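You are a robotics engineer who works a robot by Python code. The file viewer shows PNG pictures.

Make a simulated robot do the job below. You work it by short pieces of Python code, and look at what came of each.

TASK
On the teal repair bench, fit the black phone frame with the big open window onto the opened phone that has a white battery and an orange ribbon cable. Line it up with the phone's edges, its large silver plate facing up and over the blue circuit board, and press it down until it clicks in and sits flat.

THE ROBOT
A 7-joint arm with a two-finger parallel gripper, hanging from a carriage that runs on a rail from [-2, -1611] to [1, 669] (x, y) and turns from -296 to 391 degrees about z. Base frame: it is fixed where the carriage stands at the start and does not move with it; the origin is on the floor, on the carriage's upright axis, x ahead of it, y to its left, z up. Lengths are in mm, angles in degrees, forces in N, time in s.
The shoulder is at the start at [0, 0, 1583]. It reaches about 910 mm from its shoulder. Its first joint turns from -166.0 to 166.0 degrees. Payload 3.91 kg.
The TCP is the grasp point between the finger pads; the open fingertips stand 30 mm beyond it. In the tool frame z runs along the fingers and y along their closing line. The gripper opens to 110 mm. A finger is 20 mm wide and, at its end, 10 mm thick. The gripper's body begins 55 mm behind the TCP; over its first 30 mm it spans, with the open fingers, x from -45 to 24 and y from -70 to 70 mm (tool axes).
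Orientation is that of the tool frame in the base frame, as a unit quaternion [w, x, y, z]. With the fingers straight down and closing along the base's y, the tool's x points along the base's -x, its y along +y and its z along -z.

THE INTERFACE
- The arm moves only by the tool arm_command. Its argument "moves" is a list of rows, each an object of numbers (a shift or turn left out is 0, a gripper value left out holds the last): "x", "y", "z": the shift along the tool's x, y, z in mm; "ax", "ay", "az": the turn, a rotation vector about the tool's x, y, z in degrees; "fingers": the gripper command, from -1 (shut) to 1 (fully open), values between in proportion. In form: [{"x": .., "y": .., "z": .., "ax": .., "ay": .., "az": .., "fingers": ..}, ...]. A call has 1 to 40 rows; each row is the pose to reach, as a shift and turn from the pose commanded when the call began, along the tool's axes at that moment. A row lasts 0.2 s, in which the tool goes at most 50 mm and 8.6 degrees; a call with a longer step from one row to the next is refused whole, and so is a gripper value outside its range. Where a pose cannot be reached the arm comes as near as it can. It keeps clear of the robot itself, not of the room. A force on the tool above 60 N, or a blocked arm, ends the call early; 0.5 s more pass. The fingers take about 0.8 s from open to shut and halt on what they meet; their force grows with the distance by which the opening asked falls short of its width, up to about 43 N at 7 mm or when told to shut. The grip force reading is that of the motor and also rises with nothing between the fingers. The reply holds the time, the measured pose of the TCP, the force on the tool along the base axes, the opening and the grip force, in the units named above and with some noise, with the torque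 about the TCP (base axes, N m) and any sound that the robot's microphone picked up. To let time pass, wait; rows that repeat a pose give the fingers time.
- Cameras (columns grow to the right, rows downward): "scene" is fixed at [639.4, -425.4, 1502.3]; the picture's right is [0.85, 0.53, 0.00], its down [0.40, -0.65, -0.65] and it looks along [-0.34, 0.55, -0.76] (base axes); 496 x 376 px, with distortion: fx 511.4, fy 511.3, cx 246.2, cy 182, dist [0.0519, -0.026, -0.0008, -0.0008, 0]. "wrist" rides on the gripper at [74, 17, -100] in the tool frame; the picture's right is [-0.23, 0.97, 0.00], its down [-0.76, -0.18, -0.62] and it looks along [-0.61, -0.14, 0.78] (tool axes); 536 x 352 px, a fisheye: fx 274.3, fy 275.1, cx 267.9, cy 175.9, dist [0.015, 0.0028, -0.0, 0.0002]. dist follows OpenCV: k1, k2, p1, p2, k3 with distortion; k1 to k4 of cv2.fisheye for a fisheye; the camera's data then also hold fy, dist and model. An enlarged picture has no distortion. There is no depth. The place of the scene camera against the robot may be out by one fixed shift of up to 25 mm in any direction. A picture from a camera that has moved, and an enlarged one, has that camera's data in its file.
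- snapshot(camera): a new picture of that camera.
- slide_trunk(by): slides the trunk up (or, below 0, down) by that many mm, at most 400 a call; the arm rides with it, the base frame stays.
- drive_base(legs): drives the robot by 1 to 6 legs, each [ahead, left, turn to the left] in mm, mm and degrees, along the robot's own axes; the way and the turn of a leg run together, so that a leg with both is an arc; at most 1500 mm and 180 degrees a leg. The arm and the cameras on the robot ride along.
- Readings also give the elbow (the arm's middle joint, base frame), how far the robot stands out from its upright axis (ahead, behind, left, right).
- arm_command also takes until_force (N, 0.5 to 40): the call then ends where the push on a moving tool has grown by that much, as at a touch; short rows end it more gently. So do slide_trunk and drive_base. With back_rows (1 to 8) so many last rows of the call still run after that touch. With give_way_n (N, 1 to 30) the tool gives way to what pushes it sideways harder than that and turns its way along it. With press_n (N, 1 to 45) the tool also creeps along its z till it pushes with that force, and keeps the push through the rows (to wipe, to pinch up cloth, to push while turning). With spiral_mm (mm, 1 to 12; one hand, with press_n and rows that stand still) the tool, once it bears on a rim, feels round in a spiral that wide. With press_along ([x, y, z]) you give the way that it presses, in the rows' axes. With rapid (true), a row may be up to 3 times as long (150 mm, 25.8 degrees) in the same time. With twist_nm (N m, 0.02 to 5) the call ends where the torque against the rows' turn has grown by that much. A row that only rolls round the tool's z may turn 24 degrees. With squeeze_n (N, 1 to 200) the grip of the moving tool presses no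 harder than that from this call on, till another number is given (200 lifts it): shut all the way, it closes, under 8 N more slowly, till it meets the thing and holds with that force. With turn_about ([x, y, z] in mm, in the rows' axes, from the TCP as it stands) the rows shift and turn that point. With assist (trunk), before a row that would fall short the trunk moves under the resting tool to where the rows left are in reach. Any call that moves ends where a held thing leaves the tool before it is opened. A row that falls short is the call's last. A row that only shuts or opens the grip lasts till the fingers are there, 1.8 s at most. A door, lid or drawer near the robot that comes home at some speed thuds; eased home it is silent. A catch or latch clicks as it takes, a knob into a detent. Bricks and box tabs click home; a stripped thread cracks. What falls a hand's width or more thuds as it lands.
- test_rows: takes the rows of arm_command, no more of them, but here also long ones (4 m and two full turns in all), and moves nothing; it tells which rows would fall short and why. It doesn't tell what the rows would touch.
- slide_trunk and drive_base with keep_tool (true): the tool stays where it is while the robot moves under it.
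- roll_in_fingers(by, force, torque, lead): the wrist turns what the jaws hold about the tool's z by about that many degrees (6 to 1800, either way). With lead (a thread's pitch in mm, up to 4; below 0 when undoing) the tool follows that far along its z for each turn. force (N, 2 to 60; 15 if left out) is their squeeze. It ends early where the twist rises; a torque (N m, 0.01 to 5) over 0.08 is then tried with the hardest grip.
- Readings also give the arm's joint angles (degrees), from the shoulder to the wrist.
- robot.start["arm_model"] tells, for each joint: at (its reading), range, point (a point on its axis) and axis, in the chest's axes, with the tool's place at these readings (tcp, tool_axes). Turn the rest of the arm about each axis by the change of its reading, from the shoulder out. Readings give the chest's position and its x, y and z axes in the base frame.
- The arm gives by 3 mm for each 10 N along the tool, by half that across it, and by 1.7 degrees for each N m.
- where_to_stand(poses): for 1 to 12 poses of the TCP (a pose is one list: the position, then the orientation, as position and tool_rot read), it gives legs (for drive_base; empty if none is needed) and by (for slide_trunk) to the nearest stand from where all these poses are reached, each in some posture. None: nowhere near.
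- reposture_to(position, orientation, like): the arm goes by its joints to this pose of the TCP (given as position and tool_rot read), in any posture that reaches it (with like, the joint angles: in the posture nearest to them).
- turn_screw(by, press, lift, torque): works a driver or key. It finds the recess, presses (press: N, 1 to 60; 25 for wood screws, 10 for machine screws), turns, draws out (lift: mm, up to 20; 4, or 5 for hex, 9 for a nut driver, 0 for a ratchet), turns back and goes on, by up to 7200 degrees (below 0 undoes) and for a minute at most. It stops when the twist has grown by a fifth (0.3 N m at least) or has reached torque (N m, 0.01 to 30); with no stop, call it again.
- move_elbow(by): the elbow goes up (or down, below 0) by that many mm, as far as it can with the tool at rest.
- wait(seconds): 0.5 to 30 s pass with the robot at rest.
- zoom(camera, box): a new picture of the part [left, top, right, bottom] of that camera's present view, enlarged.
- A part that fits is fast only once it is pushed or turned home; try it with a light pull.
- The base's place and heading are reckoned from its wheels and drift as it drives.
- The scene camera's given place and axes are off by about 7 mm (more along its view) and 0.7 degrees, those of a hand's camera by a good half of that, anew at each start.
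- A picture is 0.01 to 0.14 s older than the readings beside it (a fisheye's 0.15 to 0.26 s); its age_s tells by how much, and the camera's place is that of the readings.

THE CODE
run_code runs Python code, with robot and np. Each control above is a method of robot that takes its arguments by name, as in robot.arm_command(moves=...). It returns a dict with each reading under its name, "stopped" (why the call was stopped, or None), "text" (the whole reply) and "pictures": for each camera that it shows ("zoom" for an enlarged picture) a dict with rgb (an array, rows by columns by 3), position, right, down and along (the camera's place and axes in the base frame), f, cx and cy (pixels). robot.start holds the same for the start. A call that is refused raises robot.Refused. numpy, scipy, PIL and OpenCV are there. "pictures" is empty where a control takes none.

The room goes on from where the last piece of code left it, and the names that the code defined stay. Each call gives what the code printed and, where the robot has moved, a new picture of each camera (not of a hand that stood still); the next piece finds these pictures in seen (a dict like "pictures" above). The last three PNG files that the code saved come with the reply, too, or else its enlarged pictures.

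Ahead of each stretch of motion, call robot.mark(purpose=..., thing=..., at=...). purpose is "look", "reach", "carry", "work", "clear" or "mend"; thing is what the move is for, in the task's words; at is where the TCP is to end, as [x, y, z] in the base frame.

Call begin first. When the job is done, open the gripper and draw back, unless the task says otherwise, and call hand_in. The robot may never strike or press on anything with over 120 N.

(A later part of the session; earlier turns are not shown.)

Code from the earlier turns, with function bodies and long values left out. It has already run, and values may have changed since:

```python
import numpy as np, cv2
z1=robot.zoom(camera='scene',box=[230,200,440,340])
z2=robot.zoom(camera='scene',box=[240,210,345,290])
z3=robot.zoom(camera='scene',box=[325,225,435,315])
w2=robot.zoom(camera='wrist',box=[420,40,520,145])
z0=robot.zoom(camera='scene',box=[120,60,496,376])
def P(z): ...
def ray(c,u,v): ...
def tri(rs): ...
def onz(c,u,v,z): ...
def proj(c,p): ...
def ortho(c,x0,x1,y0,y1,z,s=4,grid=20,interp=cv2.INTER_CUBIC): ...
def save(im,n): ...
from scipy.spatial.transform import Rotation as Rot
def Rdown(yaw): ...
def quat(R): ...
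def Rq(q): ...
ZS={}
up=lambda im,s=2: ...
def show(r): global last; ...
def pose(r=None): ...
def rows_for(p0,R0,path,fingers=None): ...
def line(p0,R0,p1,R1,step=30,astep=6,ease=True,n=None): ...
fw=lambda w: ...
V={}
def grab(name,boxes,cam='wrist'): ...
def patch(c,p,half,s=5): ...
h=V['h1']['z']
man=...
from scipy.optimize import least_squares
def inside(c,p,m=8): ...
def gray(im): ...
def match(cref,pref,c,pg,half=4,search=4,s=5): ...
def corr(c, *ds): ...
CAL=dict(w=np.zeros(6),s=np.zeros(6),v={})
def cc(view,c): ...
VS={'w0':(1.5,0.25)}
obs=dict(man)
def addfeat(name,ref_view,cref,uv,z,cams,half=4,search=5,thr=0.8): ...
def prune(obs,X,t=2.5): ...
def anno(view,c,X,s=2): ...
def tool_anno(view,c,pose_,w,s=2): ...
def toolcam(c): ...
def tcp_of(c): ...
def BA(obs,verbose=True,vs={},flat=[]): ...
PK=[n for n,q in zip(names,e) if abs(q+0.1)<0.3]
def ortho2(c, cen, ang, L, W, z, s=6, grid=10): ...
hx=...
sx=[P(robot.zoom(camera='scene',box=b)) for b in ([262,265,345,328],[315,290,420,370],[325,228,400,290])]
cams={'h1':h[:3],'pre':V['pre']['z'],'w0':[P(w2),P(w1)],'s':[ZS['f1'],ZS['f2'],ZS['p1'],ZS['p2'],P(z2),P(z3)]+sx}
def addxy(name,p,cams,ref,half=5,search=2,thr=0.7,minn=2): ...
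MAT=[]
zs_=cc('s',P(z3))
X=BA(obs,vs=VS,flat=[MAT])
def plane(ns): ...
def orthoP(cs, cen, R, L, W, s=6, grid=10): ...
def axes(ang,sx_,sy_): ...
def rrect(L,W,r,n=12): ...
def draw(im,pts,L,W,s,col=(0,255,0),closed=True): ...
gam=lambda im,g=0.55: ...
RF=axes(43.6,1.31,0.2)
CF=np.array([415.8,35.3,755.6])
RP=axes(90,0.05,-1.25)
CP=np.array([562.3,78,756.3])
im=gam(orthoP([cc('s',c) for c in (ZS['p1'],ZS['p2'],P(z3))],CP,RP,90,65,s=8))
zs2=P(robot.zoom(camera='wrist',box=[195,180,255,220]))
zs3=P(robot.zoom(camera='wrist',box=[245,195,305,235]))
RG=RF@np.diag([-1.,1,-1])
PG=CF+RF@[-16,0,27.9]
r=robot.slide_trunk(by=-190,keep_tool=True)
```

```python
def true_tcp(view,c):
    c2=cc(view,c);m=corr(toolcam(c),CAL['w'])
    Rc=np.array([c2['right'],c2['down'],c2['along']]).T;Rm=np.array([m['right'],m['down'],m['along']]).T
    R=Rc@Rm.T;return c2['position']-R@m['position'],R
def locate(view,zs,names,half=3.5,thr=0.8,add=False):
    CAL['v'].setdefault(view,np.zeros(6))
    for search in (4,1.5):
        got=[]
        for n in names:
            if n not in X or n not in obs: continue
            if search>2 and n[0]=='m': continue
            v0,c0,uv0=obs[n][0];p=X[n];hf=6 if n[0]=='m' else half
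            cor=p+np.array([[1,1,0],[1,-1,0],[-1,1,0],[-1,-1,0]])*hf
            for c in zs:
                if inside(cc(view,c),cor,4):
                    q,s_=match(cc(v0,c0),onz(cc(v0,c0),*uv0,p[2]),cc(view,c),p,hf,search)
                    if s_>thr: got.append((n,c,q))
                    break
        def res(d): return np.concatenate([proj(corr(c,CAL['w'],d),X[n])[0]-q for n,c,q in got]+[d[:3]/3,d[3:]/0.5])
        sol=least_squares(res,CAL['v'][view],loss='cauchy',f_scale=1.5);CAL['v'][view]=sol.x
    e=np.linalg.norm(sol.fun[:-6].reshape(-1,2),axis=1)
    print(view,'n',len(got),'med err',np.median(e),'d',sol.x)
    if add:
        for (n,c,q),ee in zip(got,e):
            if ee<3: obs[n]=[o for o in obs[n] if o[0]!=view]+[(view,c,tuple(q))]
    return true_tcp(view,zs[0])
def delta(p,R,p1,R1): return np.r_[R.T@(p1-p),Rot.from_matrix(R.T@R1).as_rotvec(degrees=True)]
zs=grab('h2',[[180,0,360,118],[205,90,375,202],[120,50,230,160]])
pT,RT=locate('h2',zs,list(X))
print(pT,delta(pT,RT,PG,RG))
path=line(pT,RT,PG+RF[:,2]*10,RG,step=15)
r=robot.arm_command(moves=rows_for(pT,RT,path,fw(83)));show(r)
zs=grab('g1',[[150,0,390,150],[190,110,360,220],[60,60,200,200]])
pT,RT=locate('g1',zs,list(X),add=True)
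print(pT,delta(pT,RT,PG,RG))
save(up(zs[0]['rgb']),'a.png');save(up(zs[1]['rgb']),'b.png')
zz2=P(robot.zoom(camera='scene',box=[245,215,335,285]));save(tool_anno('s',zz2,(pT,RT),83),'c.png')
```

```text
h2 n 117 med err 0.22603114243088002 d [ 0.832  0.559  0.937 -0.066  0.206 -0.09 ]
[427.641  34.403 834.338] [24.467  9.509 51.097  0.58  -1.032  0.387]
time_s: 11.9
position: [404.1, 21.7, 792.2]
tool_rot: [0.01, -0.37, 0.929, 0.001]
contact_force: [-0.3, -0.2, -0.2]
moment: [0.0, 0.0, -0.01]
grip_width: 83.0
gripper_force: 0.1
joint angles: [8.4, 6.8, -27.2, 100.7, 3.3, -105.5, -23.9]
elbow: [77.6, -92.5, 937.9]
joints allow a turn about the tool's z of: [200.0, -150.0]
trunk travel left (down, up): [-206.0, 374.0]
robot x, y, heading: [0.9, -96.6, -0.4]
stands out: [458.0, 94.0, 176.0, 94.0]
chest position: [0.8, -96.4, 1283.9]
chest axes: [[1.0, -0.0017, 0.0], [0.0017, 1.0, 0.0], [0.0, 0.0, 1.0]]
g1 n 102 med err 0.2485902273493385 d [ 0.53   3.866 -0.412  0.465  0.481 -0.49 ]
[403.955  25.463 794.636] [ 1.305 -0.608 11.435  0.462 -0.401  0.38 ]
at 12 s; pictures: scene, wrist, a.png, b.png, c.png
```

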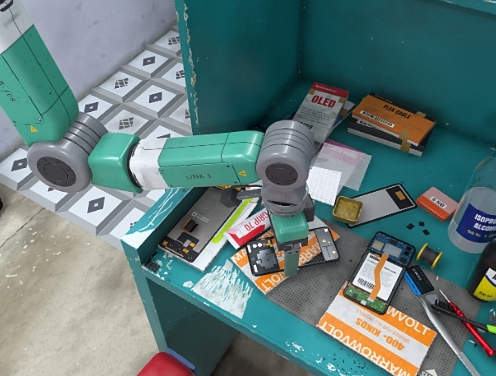

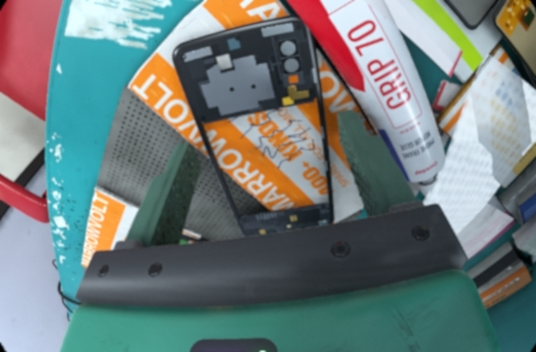

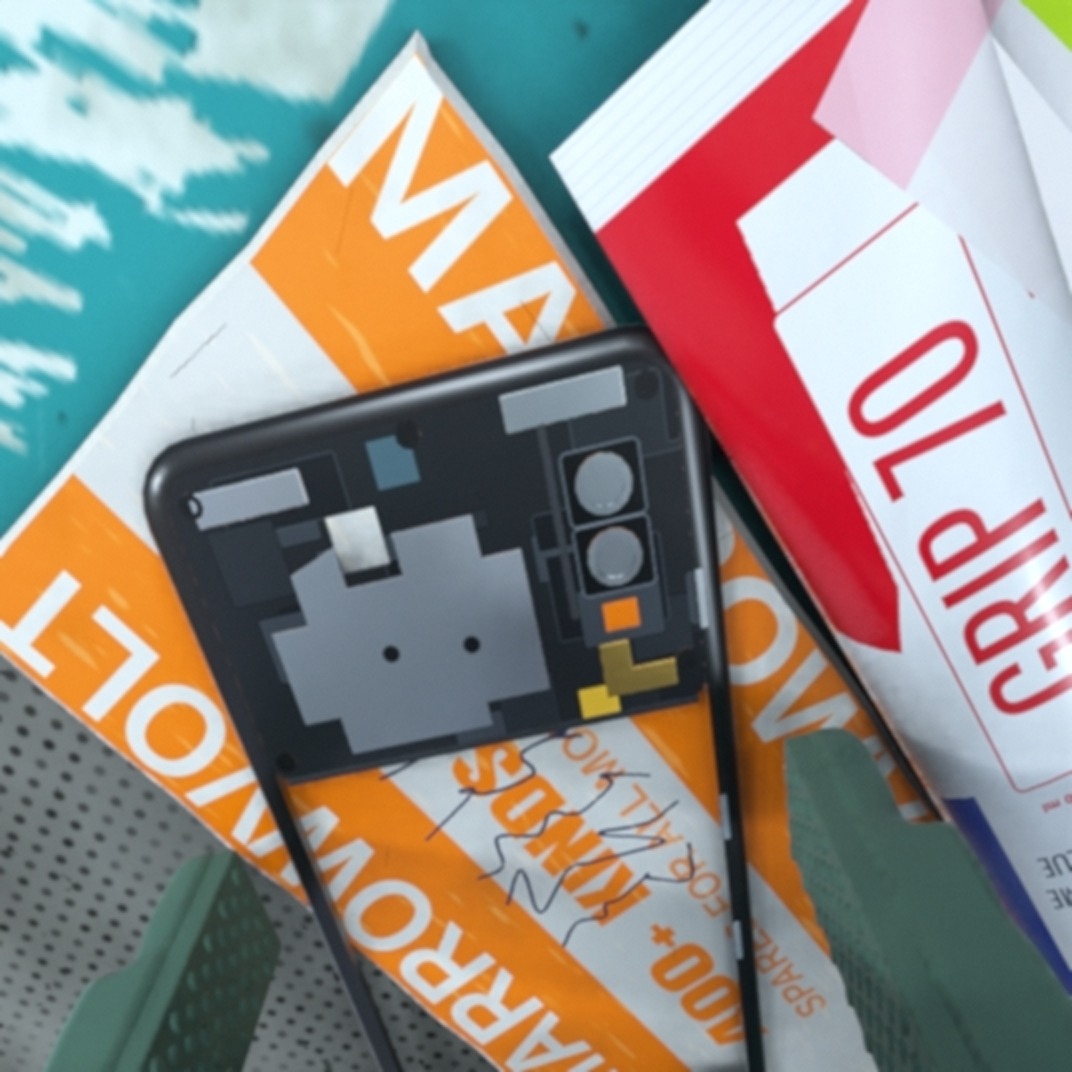

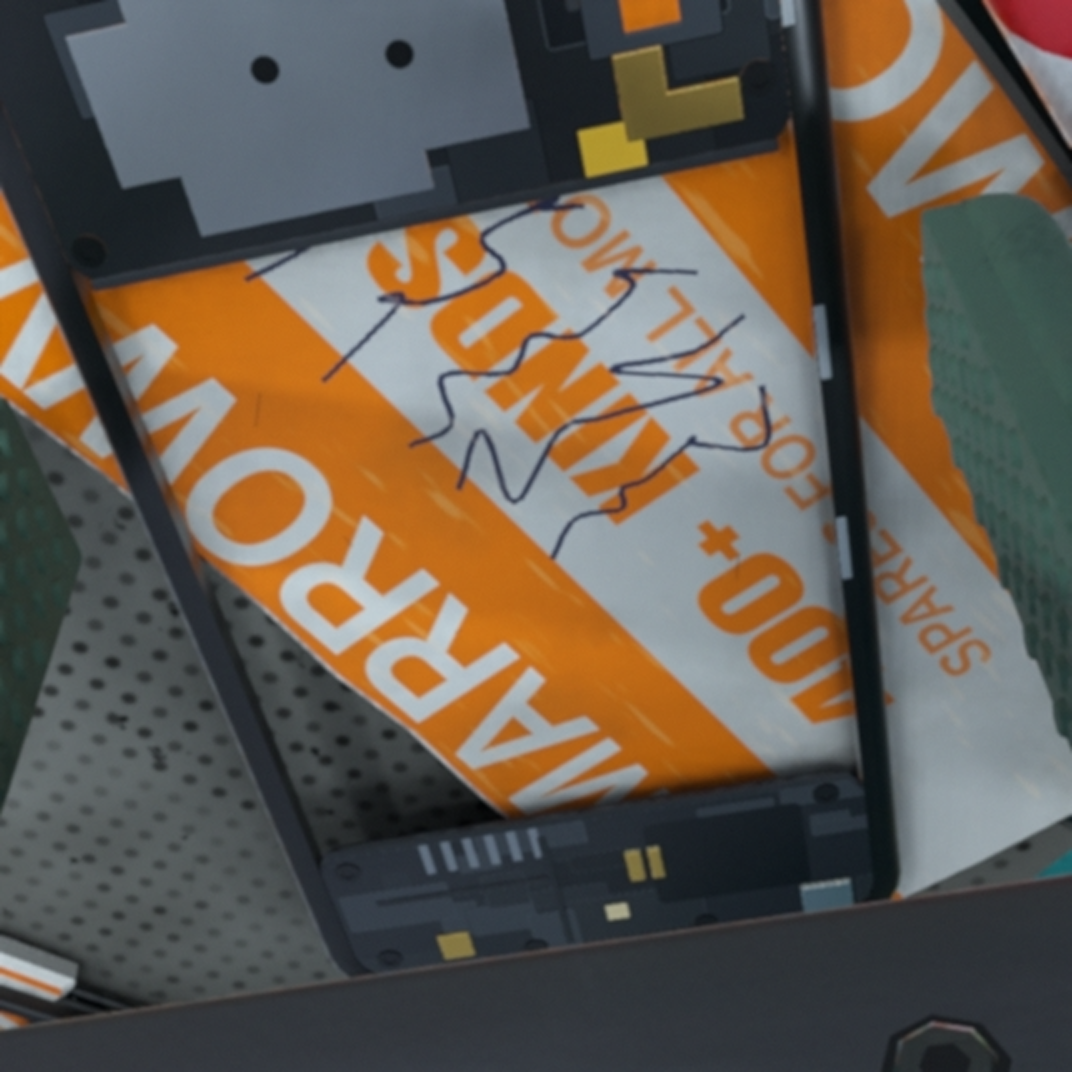

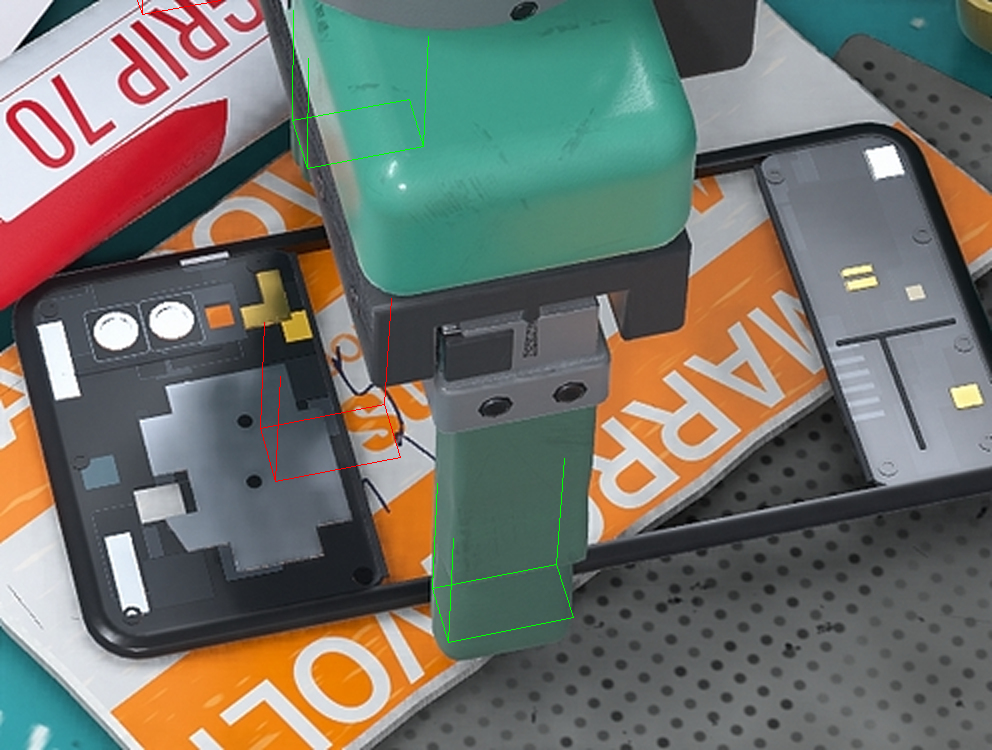

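```python
n_=RF[:,2]
path=[(PG+n_*d,RG) for d in (8,5.5,3.5,2.5,1.7,1.0,0.3,-0.4,-1.1,-1.8,-2.5,-3.2,-4)]
r=robot.arm_command(moves=rows_for(pT,RT,path),until_force=3);show(r)
zs=grab('g2',[[170,10,370,150],[190,110,360,220],[60,60,200,200]])
pT,RT=locate('g2',zs,list(X),add=True)
print(pT,delta(pT,RT,PG,RG))
a=P(robot.zoom(camera='wrist',box=[160,125,240,200]));b=P(robot.zoom(camera='wrist',box=[300,95,380,170]))
save(up(np.hstack([a['rgb'],b['rgb']]),1.5),'a.png')
zz2=P(robot.zoom(camera='scene',box=[262,245,322,290]));save(tool_anno('s',zz2,(pT,RT),83),'c.png')
```

```text
time_s: 13.2
position: [403.2, 20.9, 787.9]
tool_rot: [0.015, -0.37, 0.929, -0.002]
contact_force: [0.5, -0.7, 0.4]
moment: [0.01, 0.04, 0.03]
grip_width: 83.0
gripper_force: 0.1
joint angles: [8.6, 6.1, -27.1, 100.5, 2.7, -104.2, -24.3]
elbow: [73.9, -90.4, 936.3]
joints allow a turn about the tool's z of: [190.0, -150.0]
trunk travel left (down, up): [-206.0, 374.0]
robot x, y, heading: [0.9, -96.6, -0.4]
stands out: [457.0, 94.0, 175.0, 94.0]
chest position: [0.8, -96.3, 1283.9]
chest axes: [[1.0, -0.0017, 0.0], [0.0017, 1.0, 0.0], [0.0, 0.0, 1.0]]
stopped in row 4: the force on the tool changed by as much as was asked; the commanded pose now lies on the row's line, as far along as the tool got
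g2 n 96 med err 0.29607367024722264 d [ 2.145  0.398 -0.125 -0.073  0.161  0.053]
[402.642  22.998 786.015] [-1.412  0.247  2.86  -0.044  0.396 -0.096]
at 13 s; pictures: scene, wrist, a.png, c.png
```

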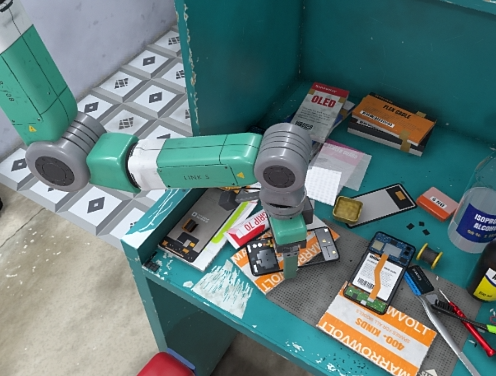

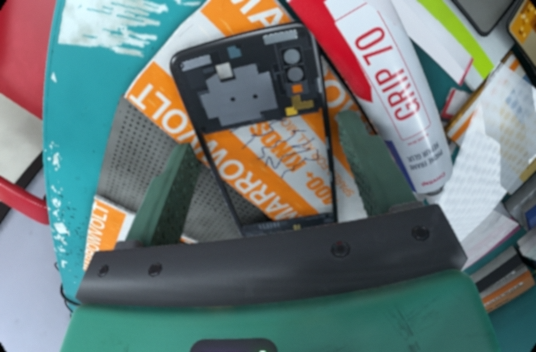

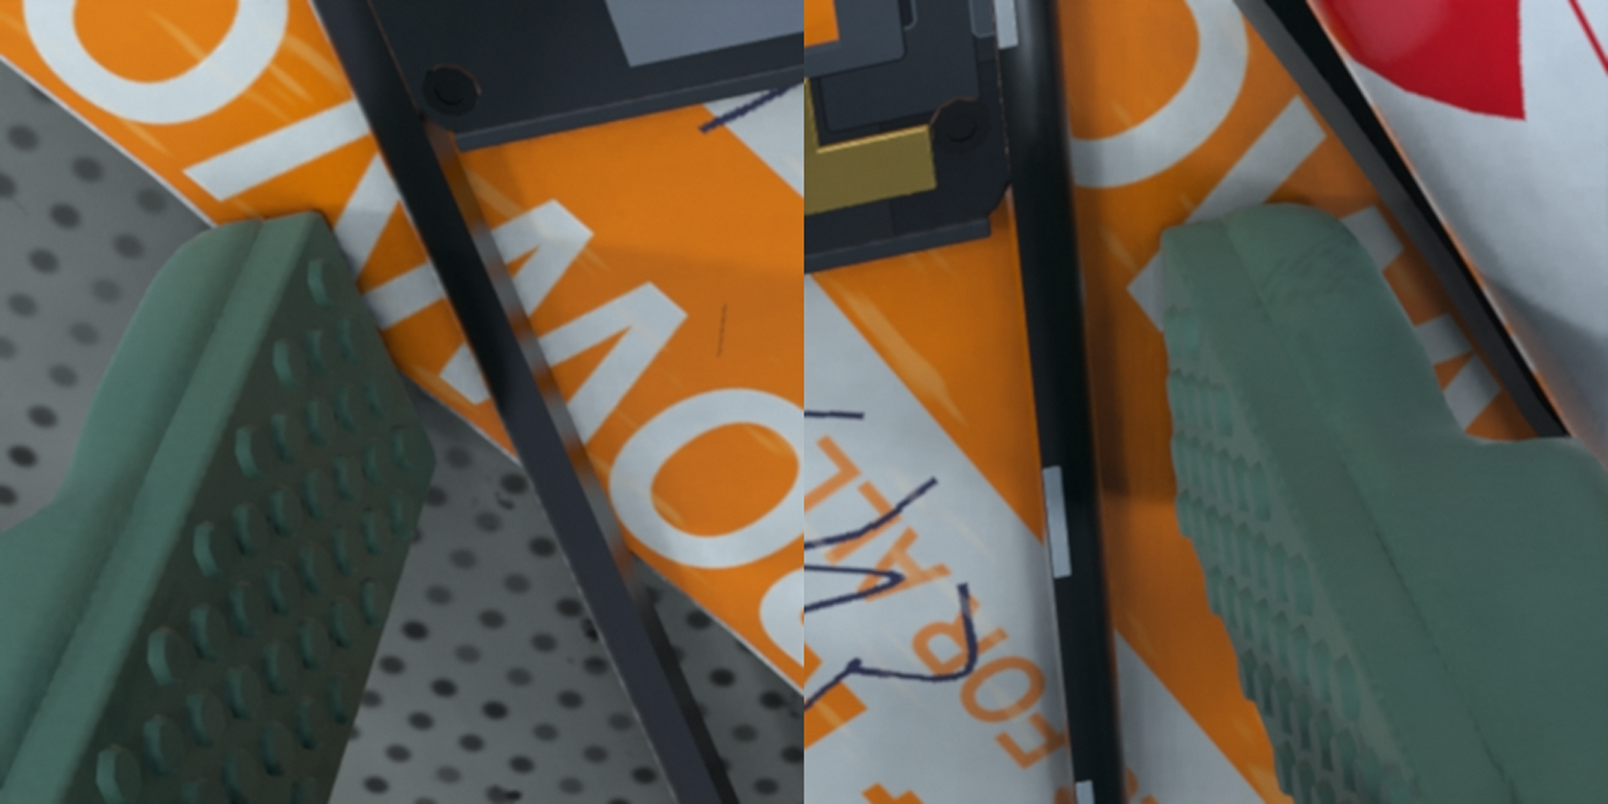

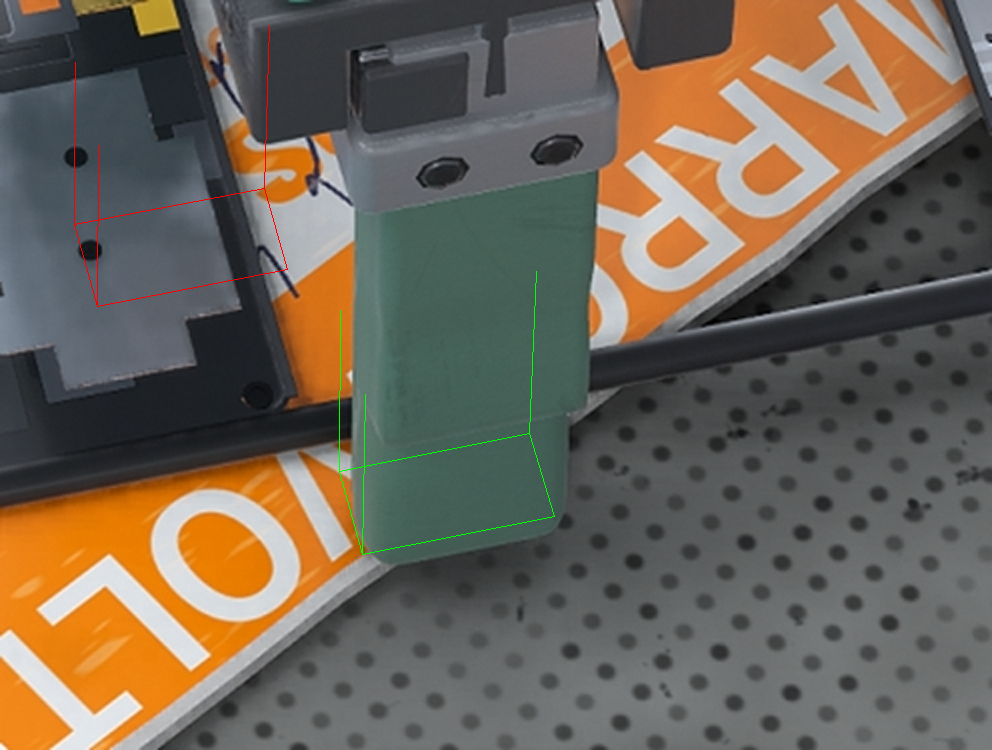

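```python
zs=grab('g3',[[170,10,370,150],[190,110,360,220],[60,60,200,200]])
print(zs[0]['age_s'],tcp_of(zs[0])[0],tcp_of(V['g2']['z'][0])[0],tcp_of(V['g1']['z'][0])[0],tcp_of(V['g1']['z'][2])[0],tcp_of(V['g1']['full'])[0])
pT,RT=locate('g3',zs,list(X),add=True)
print(pT,delta(pT,RT,PG,RG))
a=P(robot.zoom(camera='wrist',box=[178,133,218,173]));b=P(robot.zoom(camera='wrist',box=[320,100,360,140]))
save(up(np.hstack([a['rgb'],b['rgb']]),1.5),'a.png')
zz2=P(robot.zoom(camera='scene',box=[262,245,322,290]));save(tool_anno('s',zz2,(pT,RT),83),'c.png')
```

```text
0.256 [403.629  20.658 785.596] [403.629  20.658 785.596] [403.145  23.099 792.512] [403.145  23.099 792.512] [403.145  23.099 792.512]
g3 n 96 med err 0.28900483713354186 d [ 2.138  0.401 -0.128 -0.072  0.164  0.053]
[402.642  22.996 786.018] [-1.414  0.248  2.863 -0.042  0.396 -0.095]
at 13 s; pictures: a.png, c.png
```

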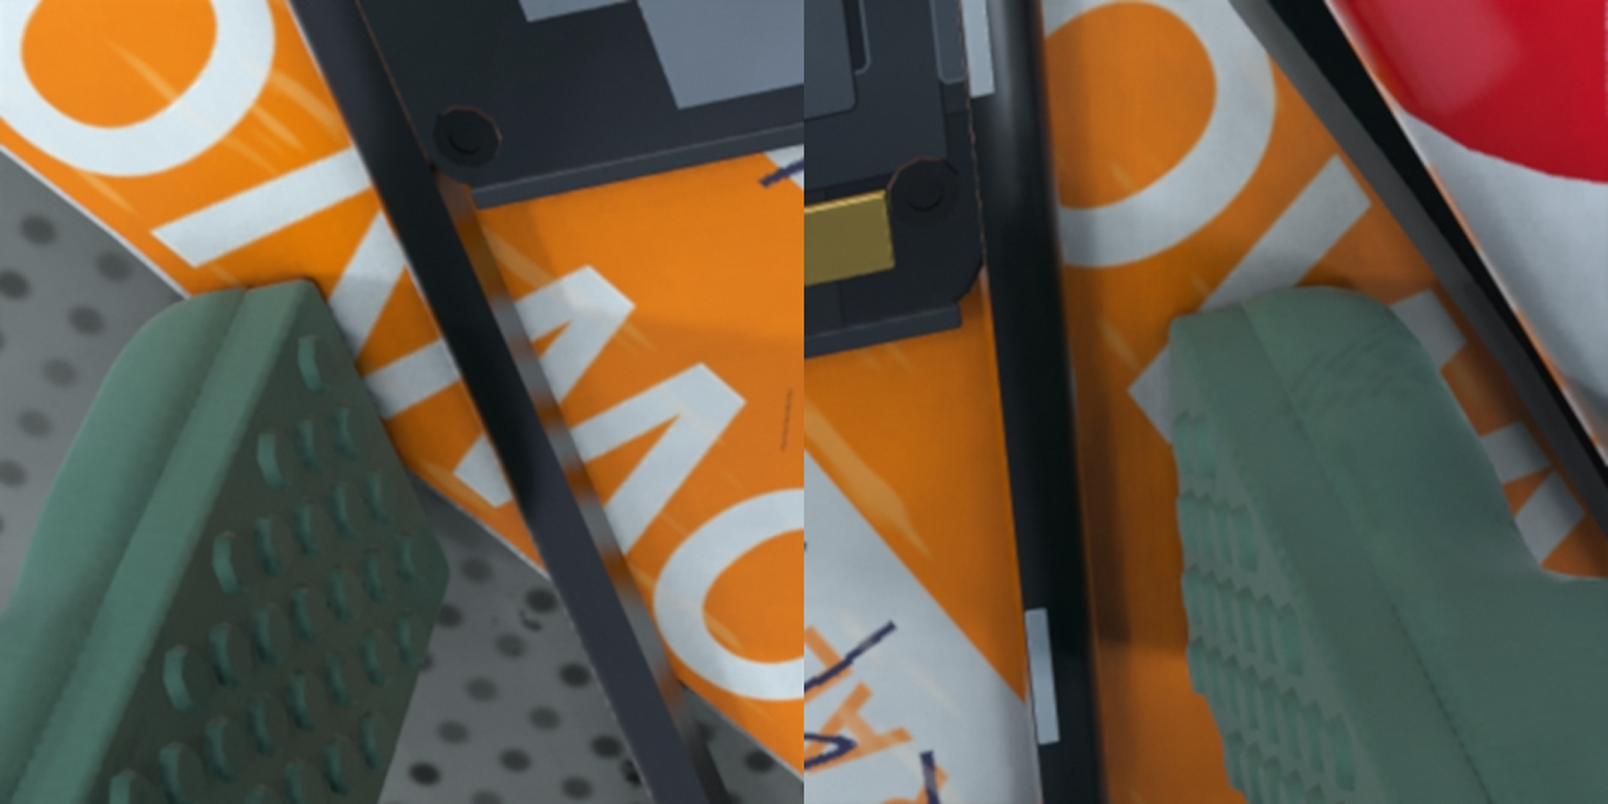

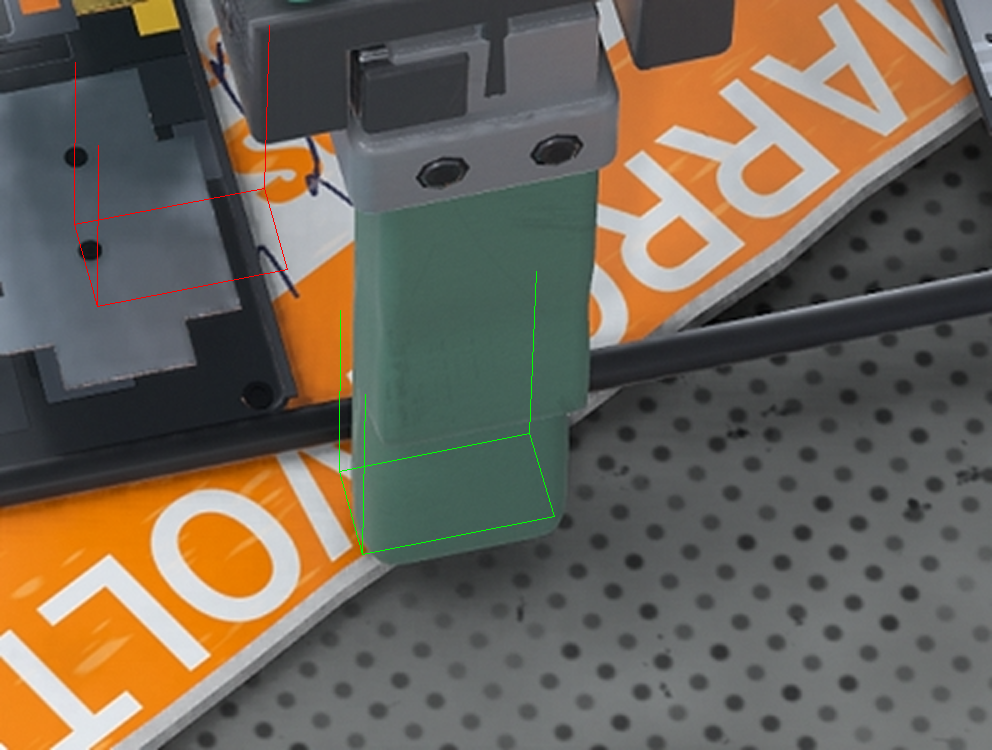

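```python
r=robot.arm_command(moves=[dict(fingers=-1)],squeeze_n=22);show(r)
zs=grab('g4',[[170,10,370,150],[190,110,360,220],[60,60,200,200]])
FRM=[n for n in X if n not in PK and n[0] not in 'mpk' and abs((RF.T@(X[n]-CF))[1])<35.5 and abs((RF.T@(X[n]-CF))[0])<76 and (RF.T@(X[n]-CF))[2]>-0.5]
BG=[n for n in X if n in PK or n[0] in 'mk']
print(len(FRM),len(BG))
pT,RT=locate('g4',zs,BG);print(pT,delta(pT,RT,PG,RG))
p2,R2=locate('g4f',zs,FRM);print(p2,delta(p2,R2,PG,RG))
a=P(robot.zoom(camera='wrist',box=[170,125,250,200]));b=P(robot.zoom(camera='wrist',box=[295,95,375,170]))
save(up(np.hstack([a['rgb'],b['rgb']]),1.5),'a.png')
```

```text
time_s: 14.0
position: [403.1, 21.1, 787.9]
tool_rot: [0.015, -0.37, 0.929, -0.003]
contact_force: [-1.1, 0.4, 0.4]
mean force: [-0.29, 0.28, 0.17]
moment: [-0.01, 0.0, -0.02]
grip_width: 73.2
gripper_force: 19.1
joint angles: [8.6, 6.1, -27.1, 100.5, 2.6, -104.2, -24.3]
elbow: [73.9, -90.4, 936.3]
joints allow a turn about the tool's z of: [190.0, -150.0]
trunk travel left (down, up): [-206.0, 374.0]
robot x, y, heading: [0.9, -96.6, -0.4]
stands out: [456.0, 94.0, 175.0, 94.0]
chest position: [0.8, -96.3, 1283.9]
chest axes: [[1.0, -0.0017, 0.0], [0.0017, 1.0, 0.0], [0.0, 0.0, 1.0]]
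29 76
g4 n 50 med err 0.14246674604677012 d [ 3.533 -0.57  -1.158 -0.057  0.662 -0.834]
[400.024  24.532 786.108] [-2.208 -2.697  3.021 -0.212  0.329  0.922]
g4f n 25 med err 0.49861598479499136 d [ 2.974  0.431  0.444  0.154 -0.082  0.205]
[402.385  23.328 785.261] [-1.401 -0.173  2.106 -0.09   0.147 -0.355]
at 14 s; pictures: scene, wrist, a.png
```

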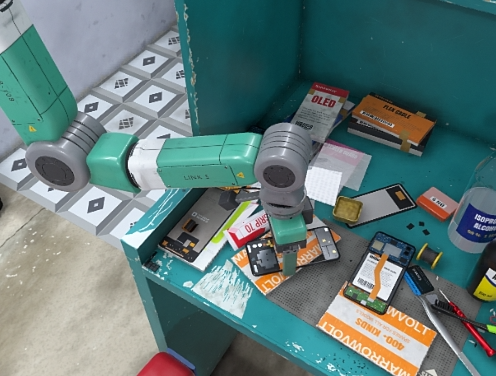

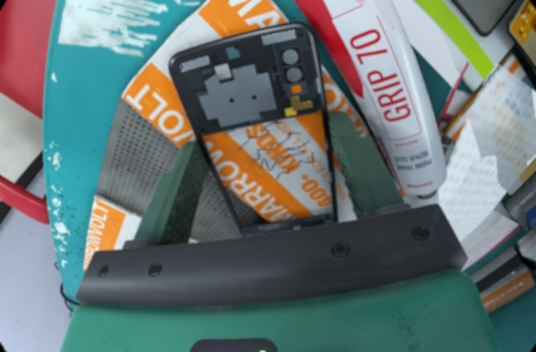

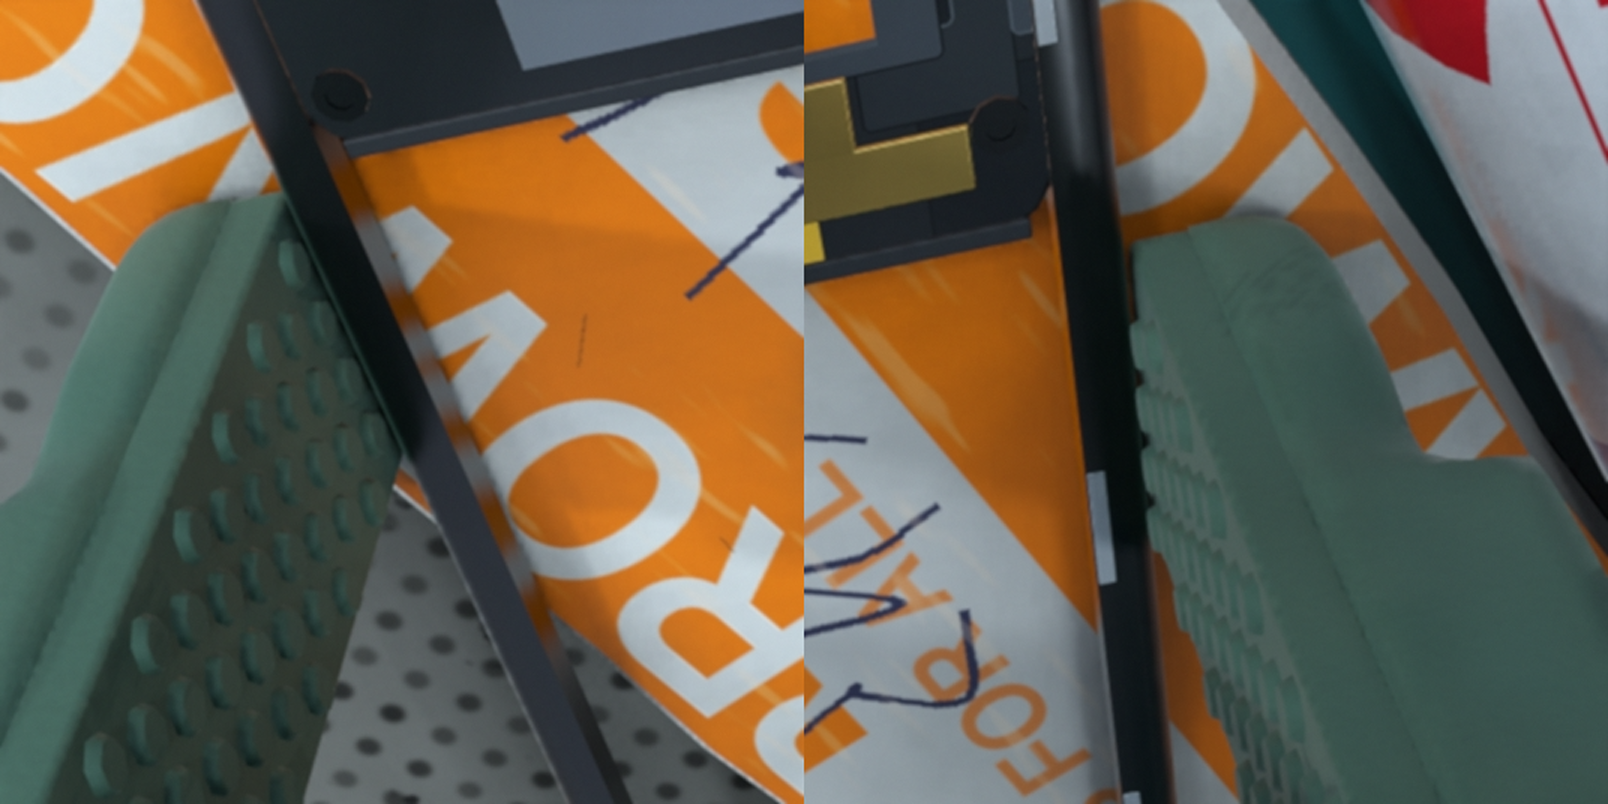

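```python
a=P(robot.zoom(camera='wrist',box=[150,0,390,150]))
save(up(np.hstack([V['g1']['z'][0]['rgb'],a['rgb']]),1.5),'a.png')
save(up(np.hstack([V['g3']['full']['rgb'],V['g4']['full']['rgb'],seen['wrist']['rgb']]),1.1),'b.png')
b=P(robot.zoom(camera='scene',box=[120,60,496,376]))
save(up(np.hstack([P(z0)['rgb'],b['rgb']]),1.7),'c.png')
```

```text
at 14 s; pictures: a.png, b.png, c.png
```

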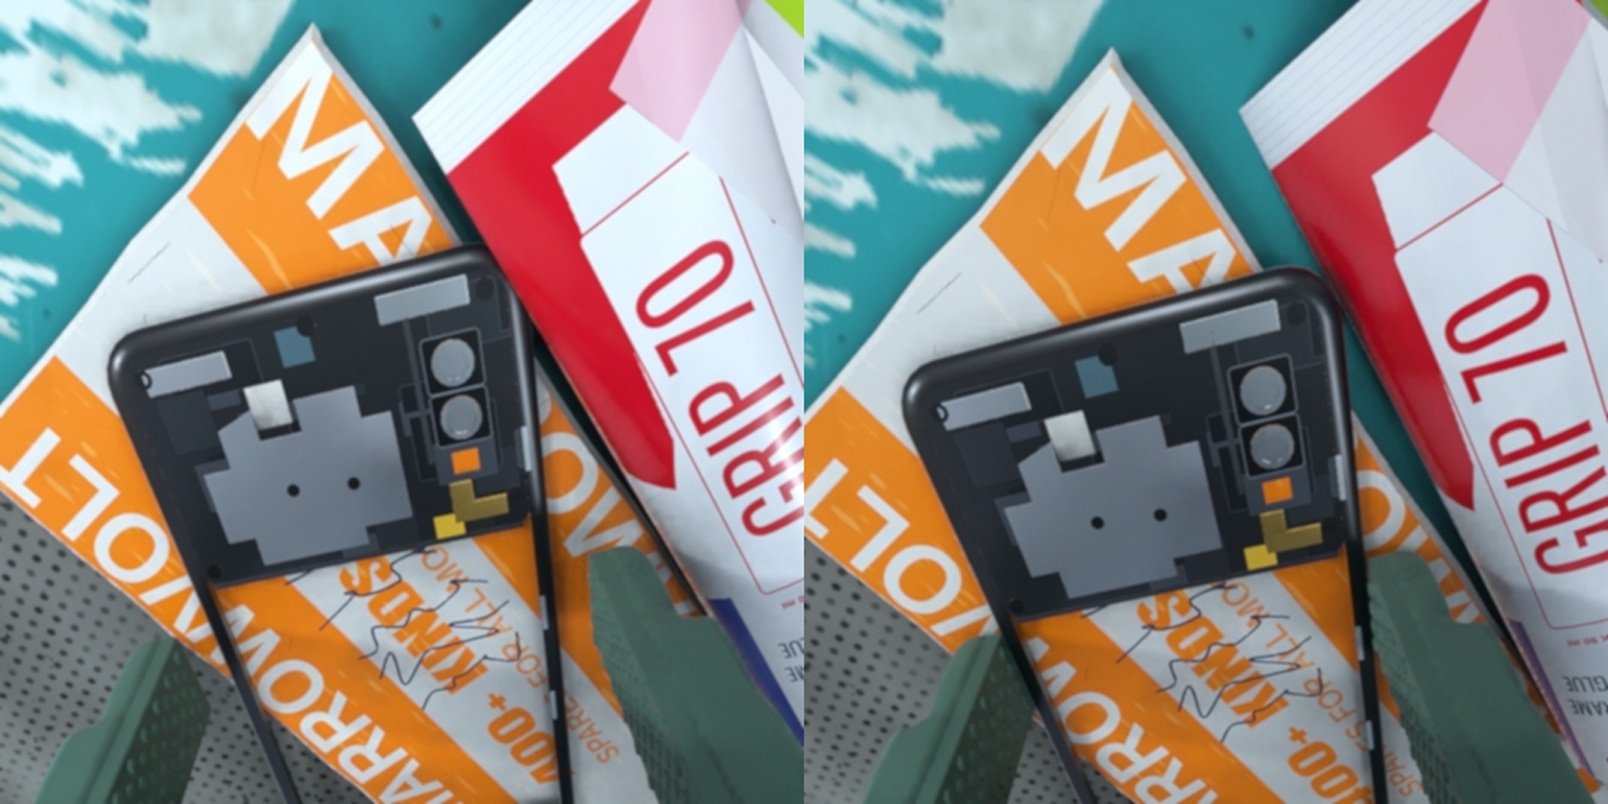

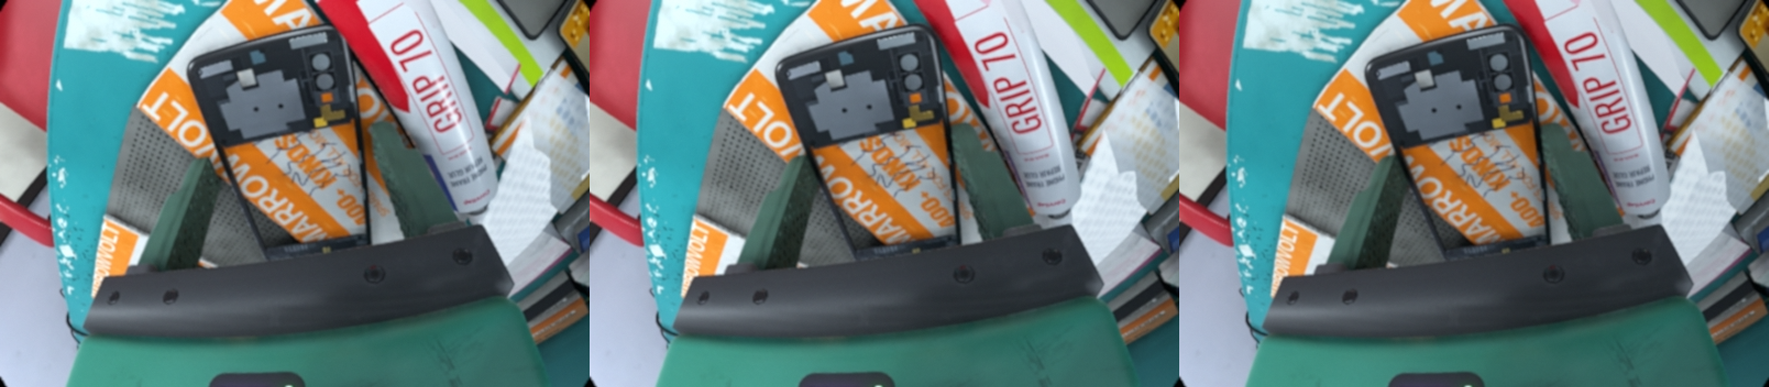

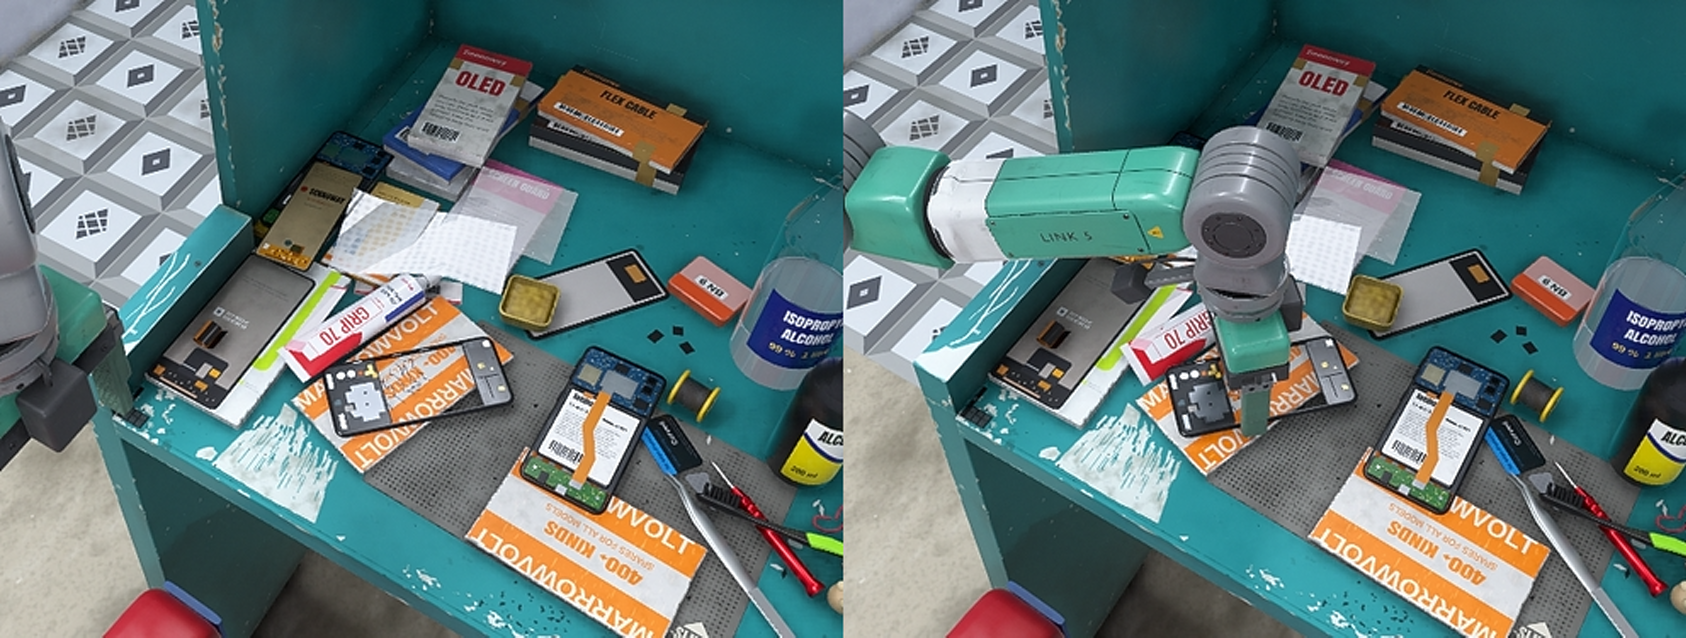

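```python
tb=P(robot.zoom(camera='scene',box=[218,205,284,255]))
tw=P(robot.zoom(camera='wrist',box=[270,0,470,40]))
tw2=P(robot.zoom(camera='wrist',box=[330,90,470,215]))
save(up(tb['rgb']),'a.png');save(up(np.hstack([tw['rgb'],tw2['rgb']]),1.5),'b.png')
save(up(np.hstack([P(z1)['rgb'][:200,:250],P(w2)['rgb'][20:220,120:370]]),3),'c.png')
```

```text
at 14 s; pictures: a.png, b.png, c.png
```

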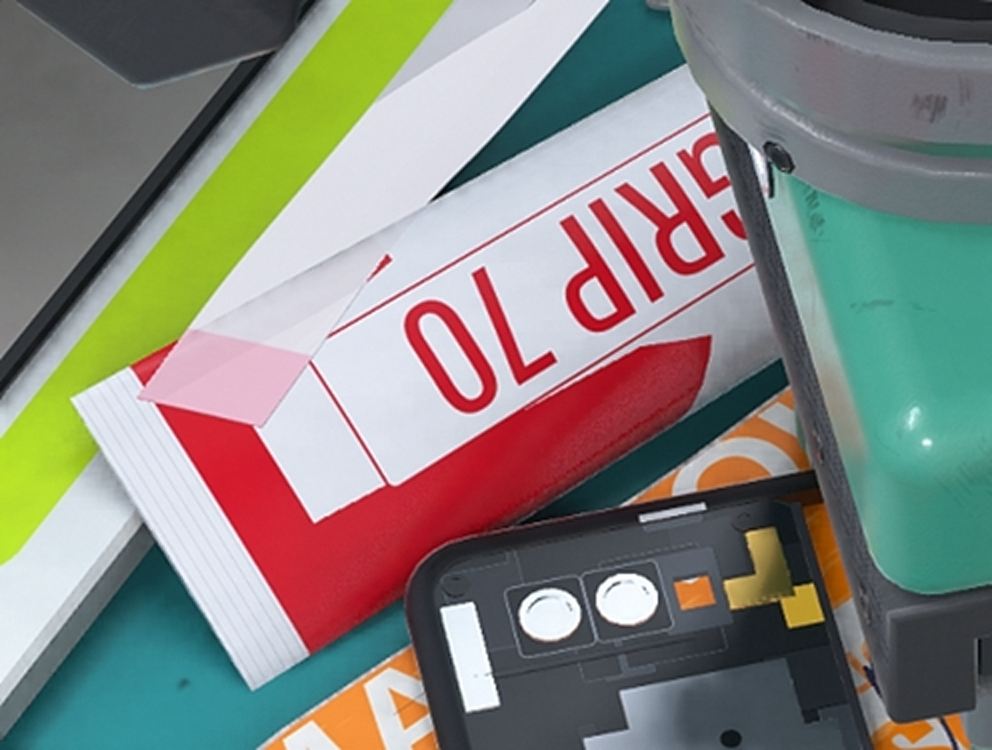

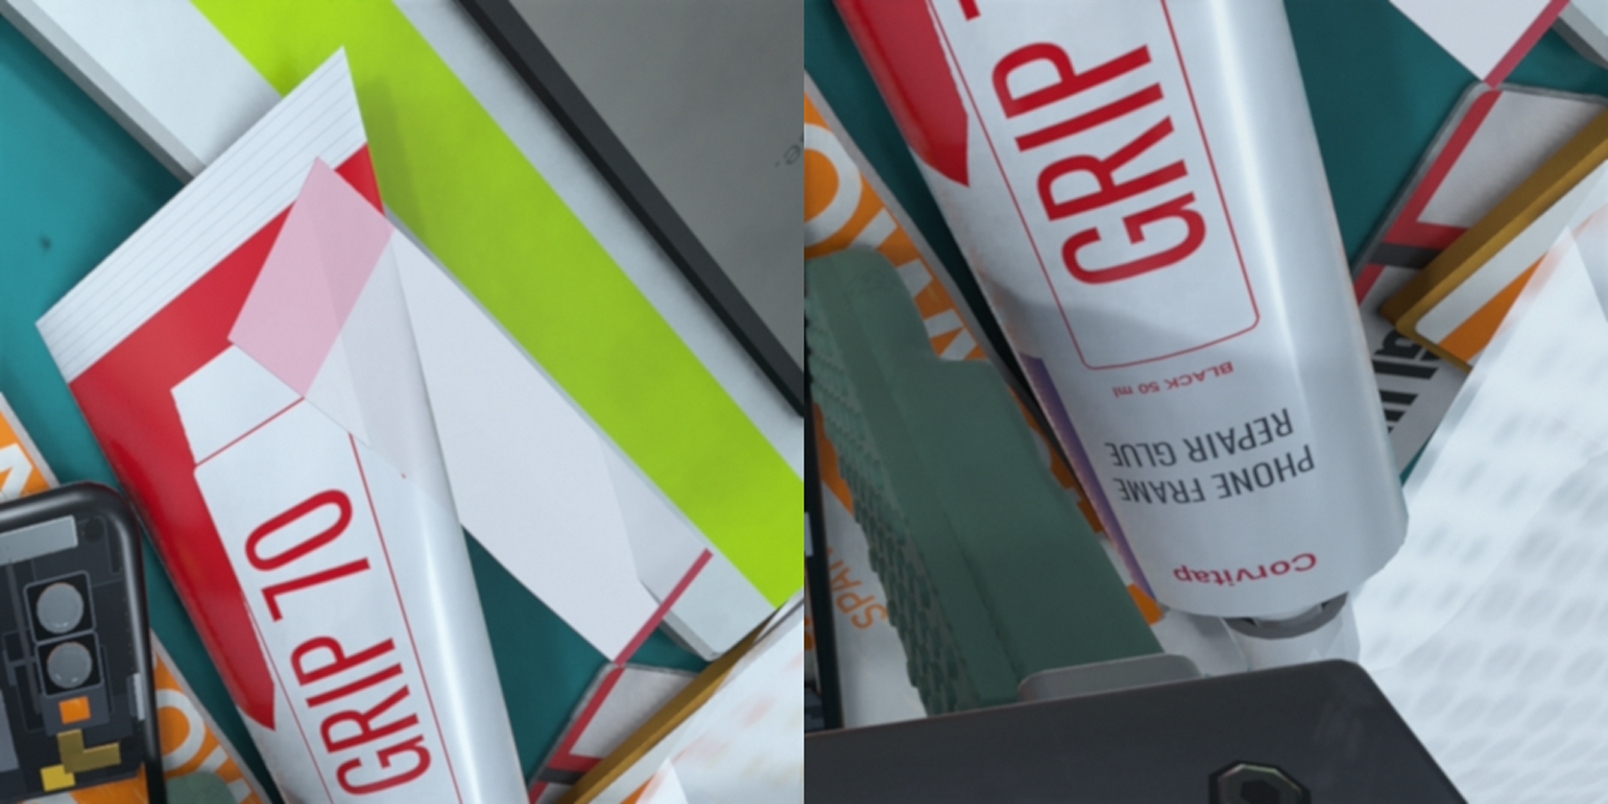

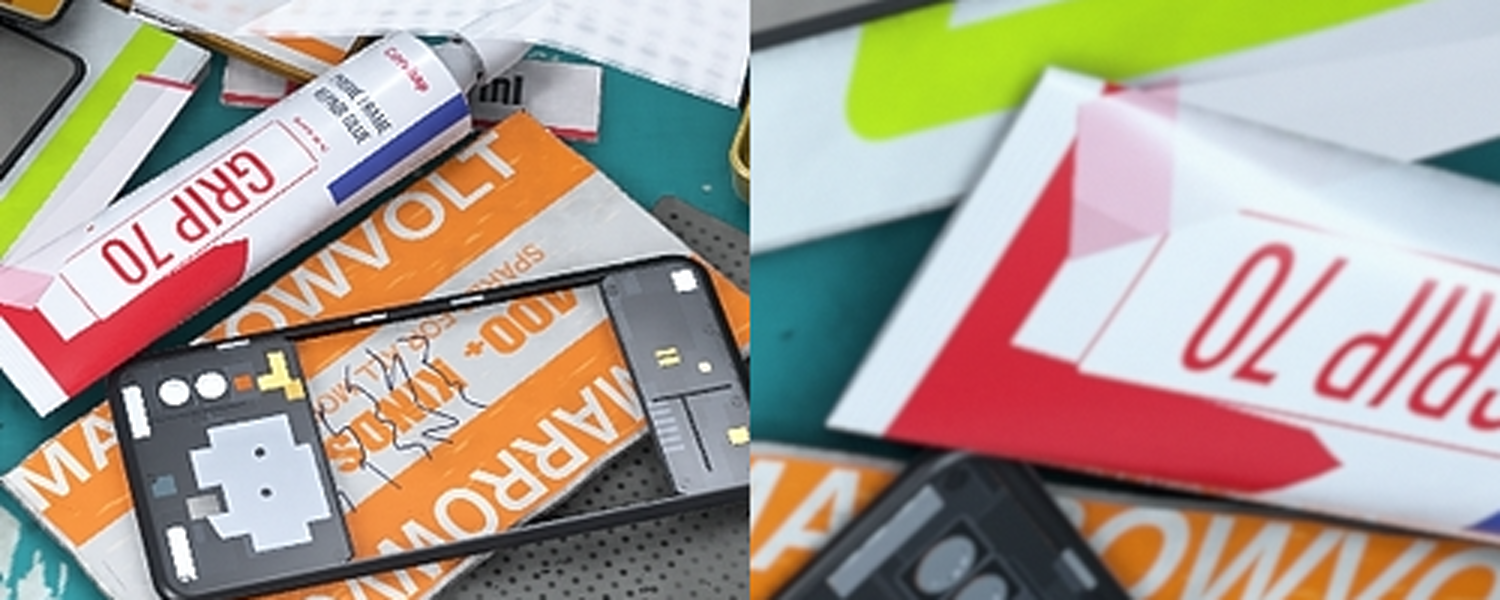

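```python
nowp={}
for n,(us,uw) in {'cornerR':((253,689),(35,324)),'cornerL':((71,399),(343,46)),'wcorner':((314,522),(171,389)),'tip':((712,336),(274,730))}.items():
    nowp[n],e=tri([ray(cc('s',tb),us[0]/2,us[1]/2),ray(cc('g3',tw),uw[0]/1.5,uw[1]/1.5)]);print('now',n,nowp[n],e)
bef={}
g1c=cc('g1',V['g1']['z'][0]);w2c=cc('w0',P(w2));z1c=cc('s',P(z1));z0c=cc('s',P(z0))
W2=lambda u,v:((u-750)/3+120,v/3+20)
bef['cornerR']=tri([ray(g1c,550/2,157/2),ray(w2c,*W2(827,427)),ray(z1c,43/3,416/3)])
bef['cornerL']=tri([ray(w2c,*W2(1048,66)),ray(z0c,277/1.7,352/1.7)])
bef['wcorner']=tri([ray(g1c,737/2,222/2),ray(w2c,*W2(1011,343)),ray(z1c,67/3,339/3)])
bef['tip']=tri([ray(g1c,900/2,652/2),ray(w2c,*W2(1341,464)),ray(z1c,248/3,238/3)])
for n in bef: print('before',n,bef[n])
A=np.array([bef[n][0] for n in bef]);B=np.array([nowp[n] for n in bef])
rr,_=Rot.align_vectors(B-B.mean(0),A-A.mean(0));print(rr.as_rotvec(degrees=True),np.degrees(rr.magnitude()),B.mean(0)-A.mean(0))
```

```text
now cornerR [328.049 -12.997 746.294] [np.float64(0.03219536376764303), np.float64(0.032195363767687835)]
now cornerL [292.66    2.262 760.966] [np.float64(0.04811668268176097), np.float64(0.04811668268164387)]
now wcorner [324.222   6.692 753.647] [np.float64(0.049878803315400976), np.float64(0.04987880331554339)]
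now tip [352.335  51.854 758.453] [np.float64(0.04690094087830545), np.float64(0.046900940878361295)]
before cornerR (array([331.591, -13.683, 755.816]), [np.float64(0.22583567751586323), np.float64(0.1811139302940808), np.float64(0.12761996438337608)])
before cornerL (array([293.434,   2.286, 755.099]), [np.float64(0.6142603684942299), np.float64(0.6142603684942328)])
before wcorner (array([325.434,   6.76 , 758.758]), [np.float64(0.08158266581493474), np.float64(0.09670641740294986), np.float64(0.17020856866257808)])
before tip (array([350.121,  53.535, 764.664]), [np.float64(0.06319138262553471), np.float64(0.05172352440873817), np.float64(0.01299262489628894)])
[ 9.443 19.956 -1.468] 22.126179959725917 [-0.829 -0.272 -3.744]
at 14 s; pictures: none, as the robot has not moved
```

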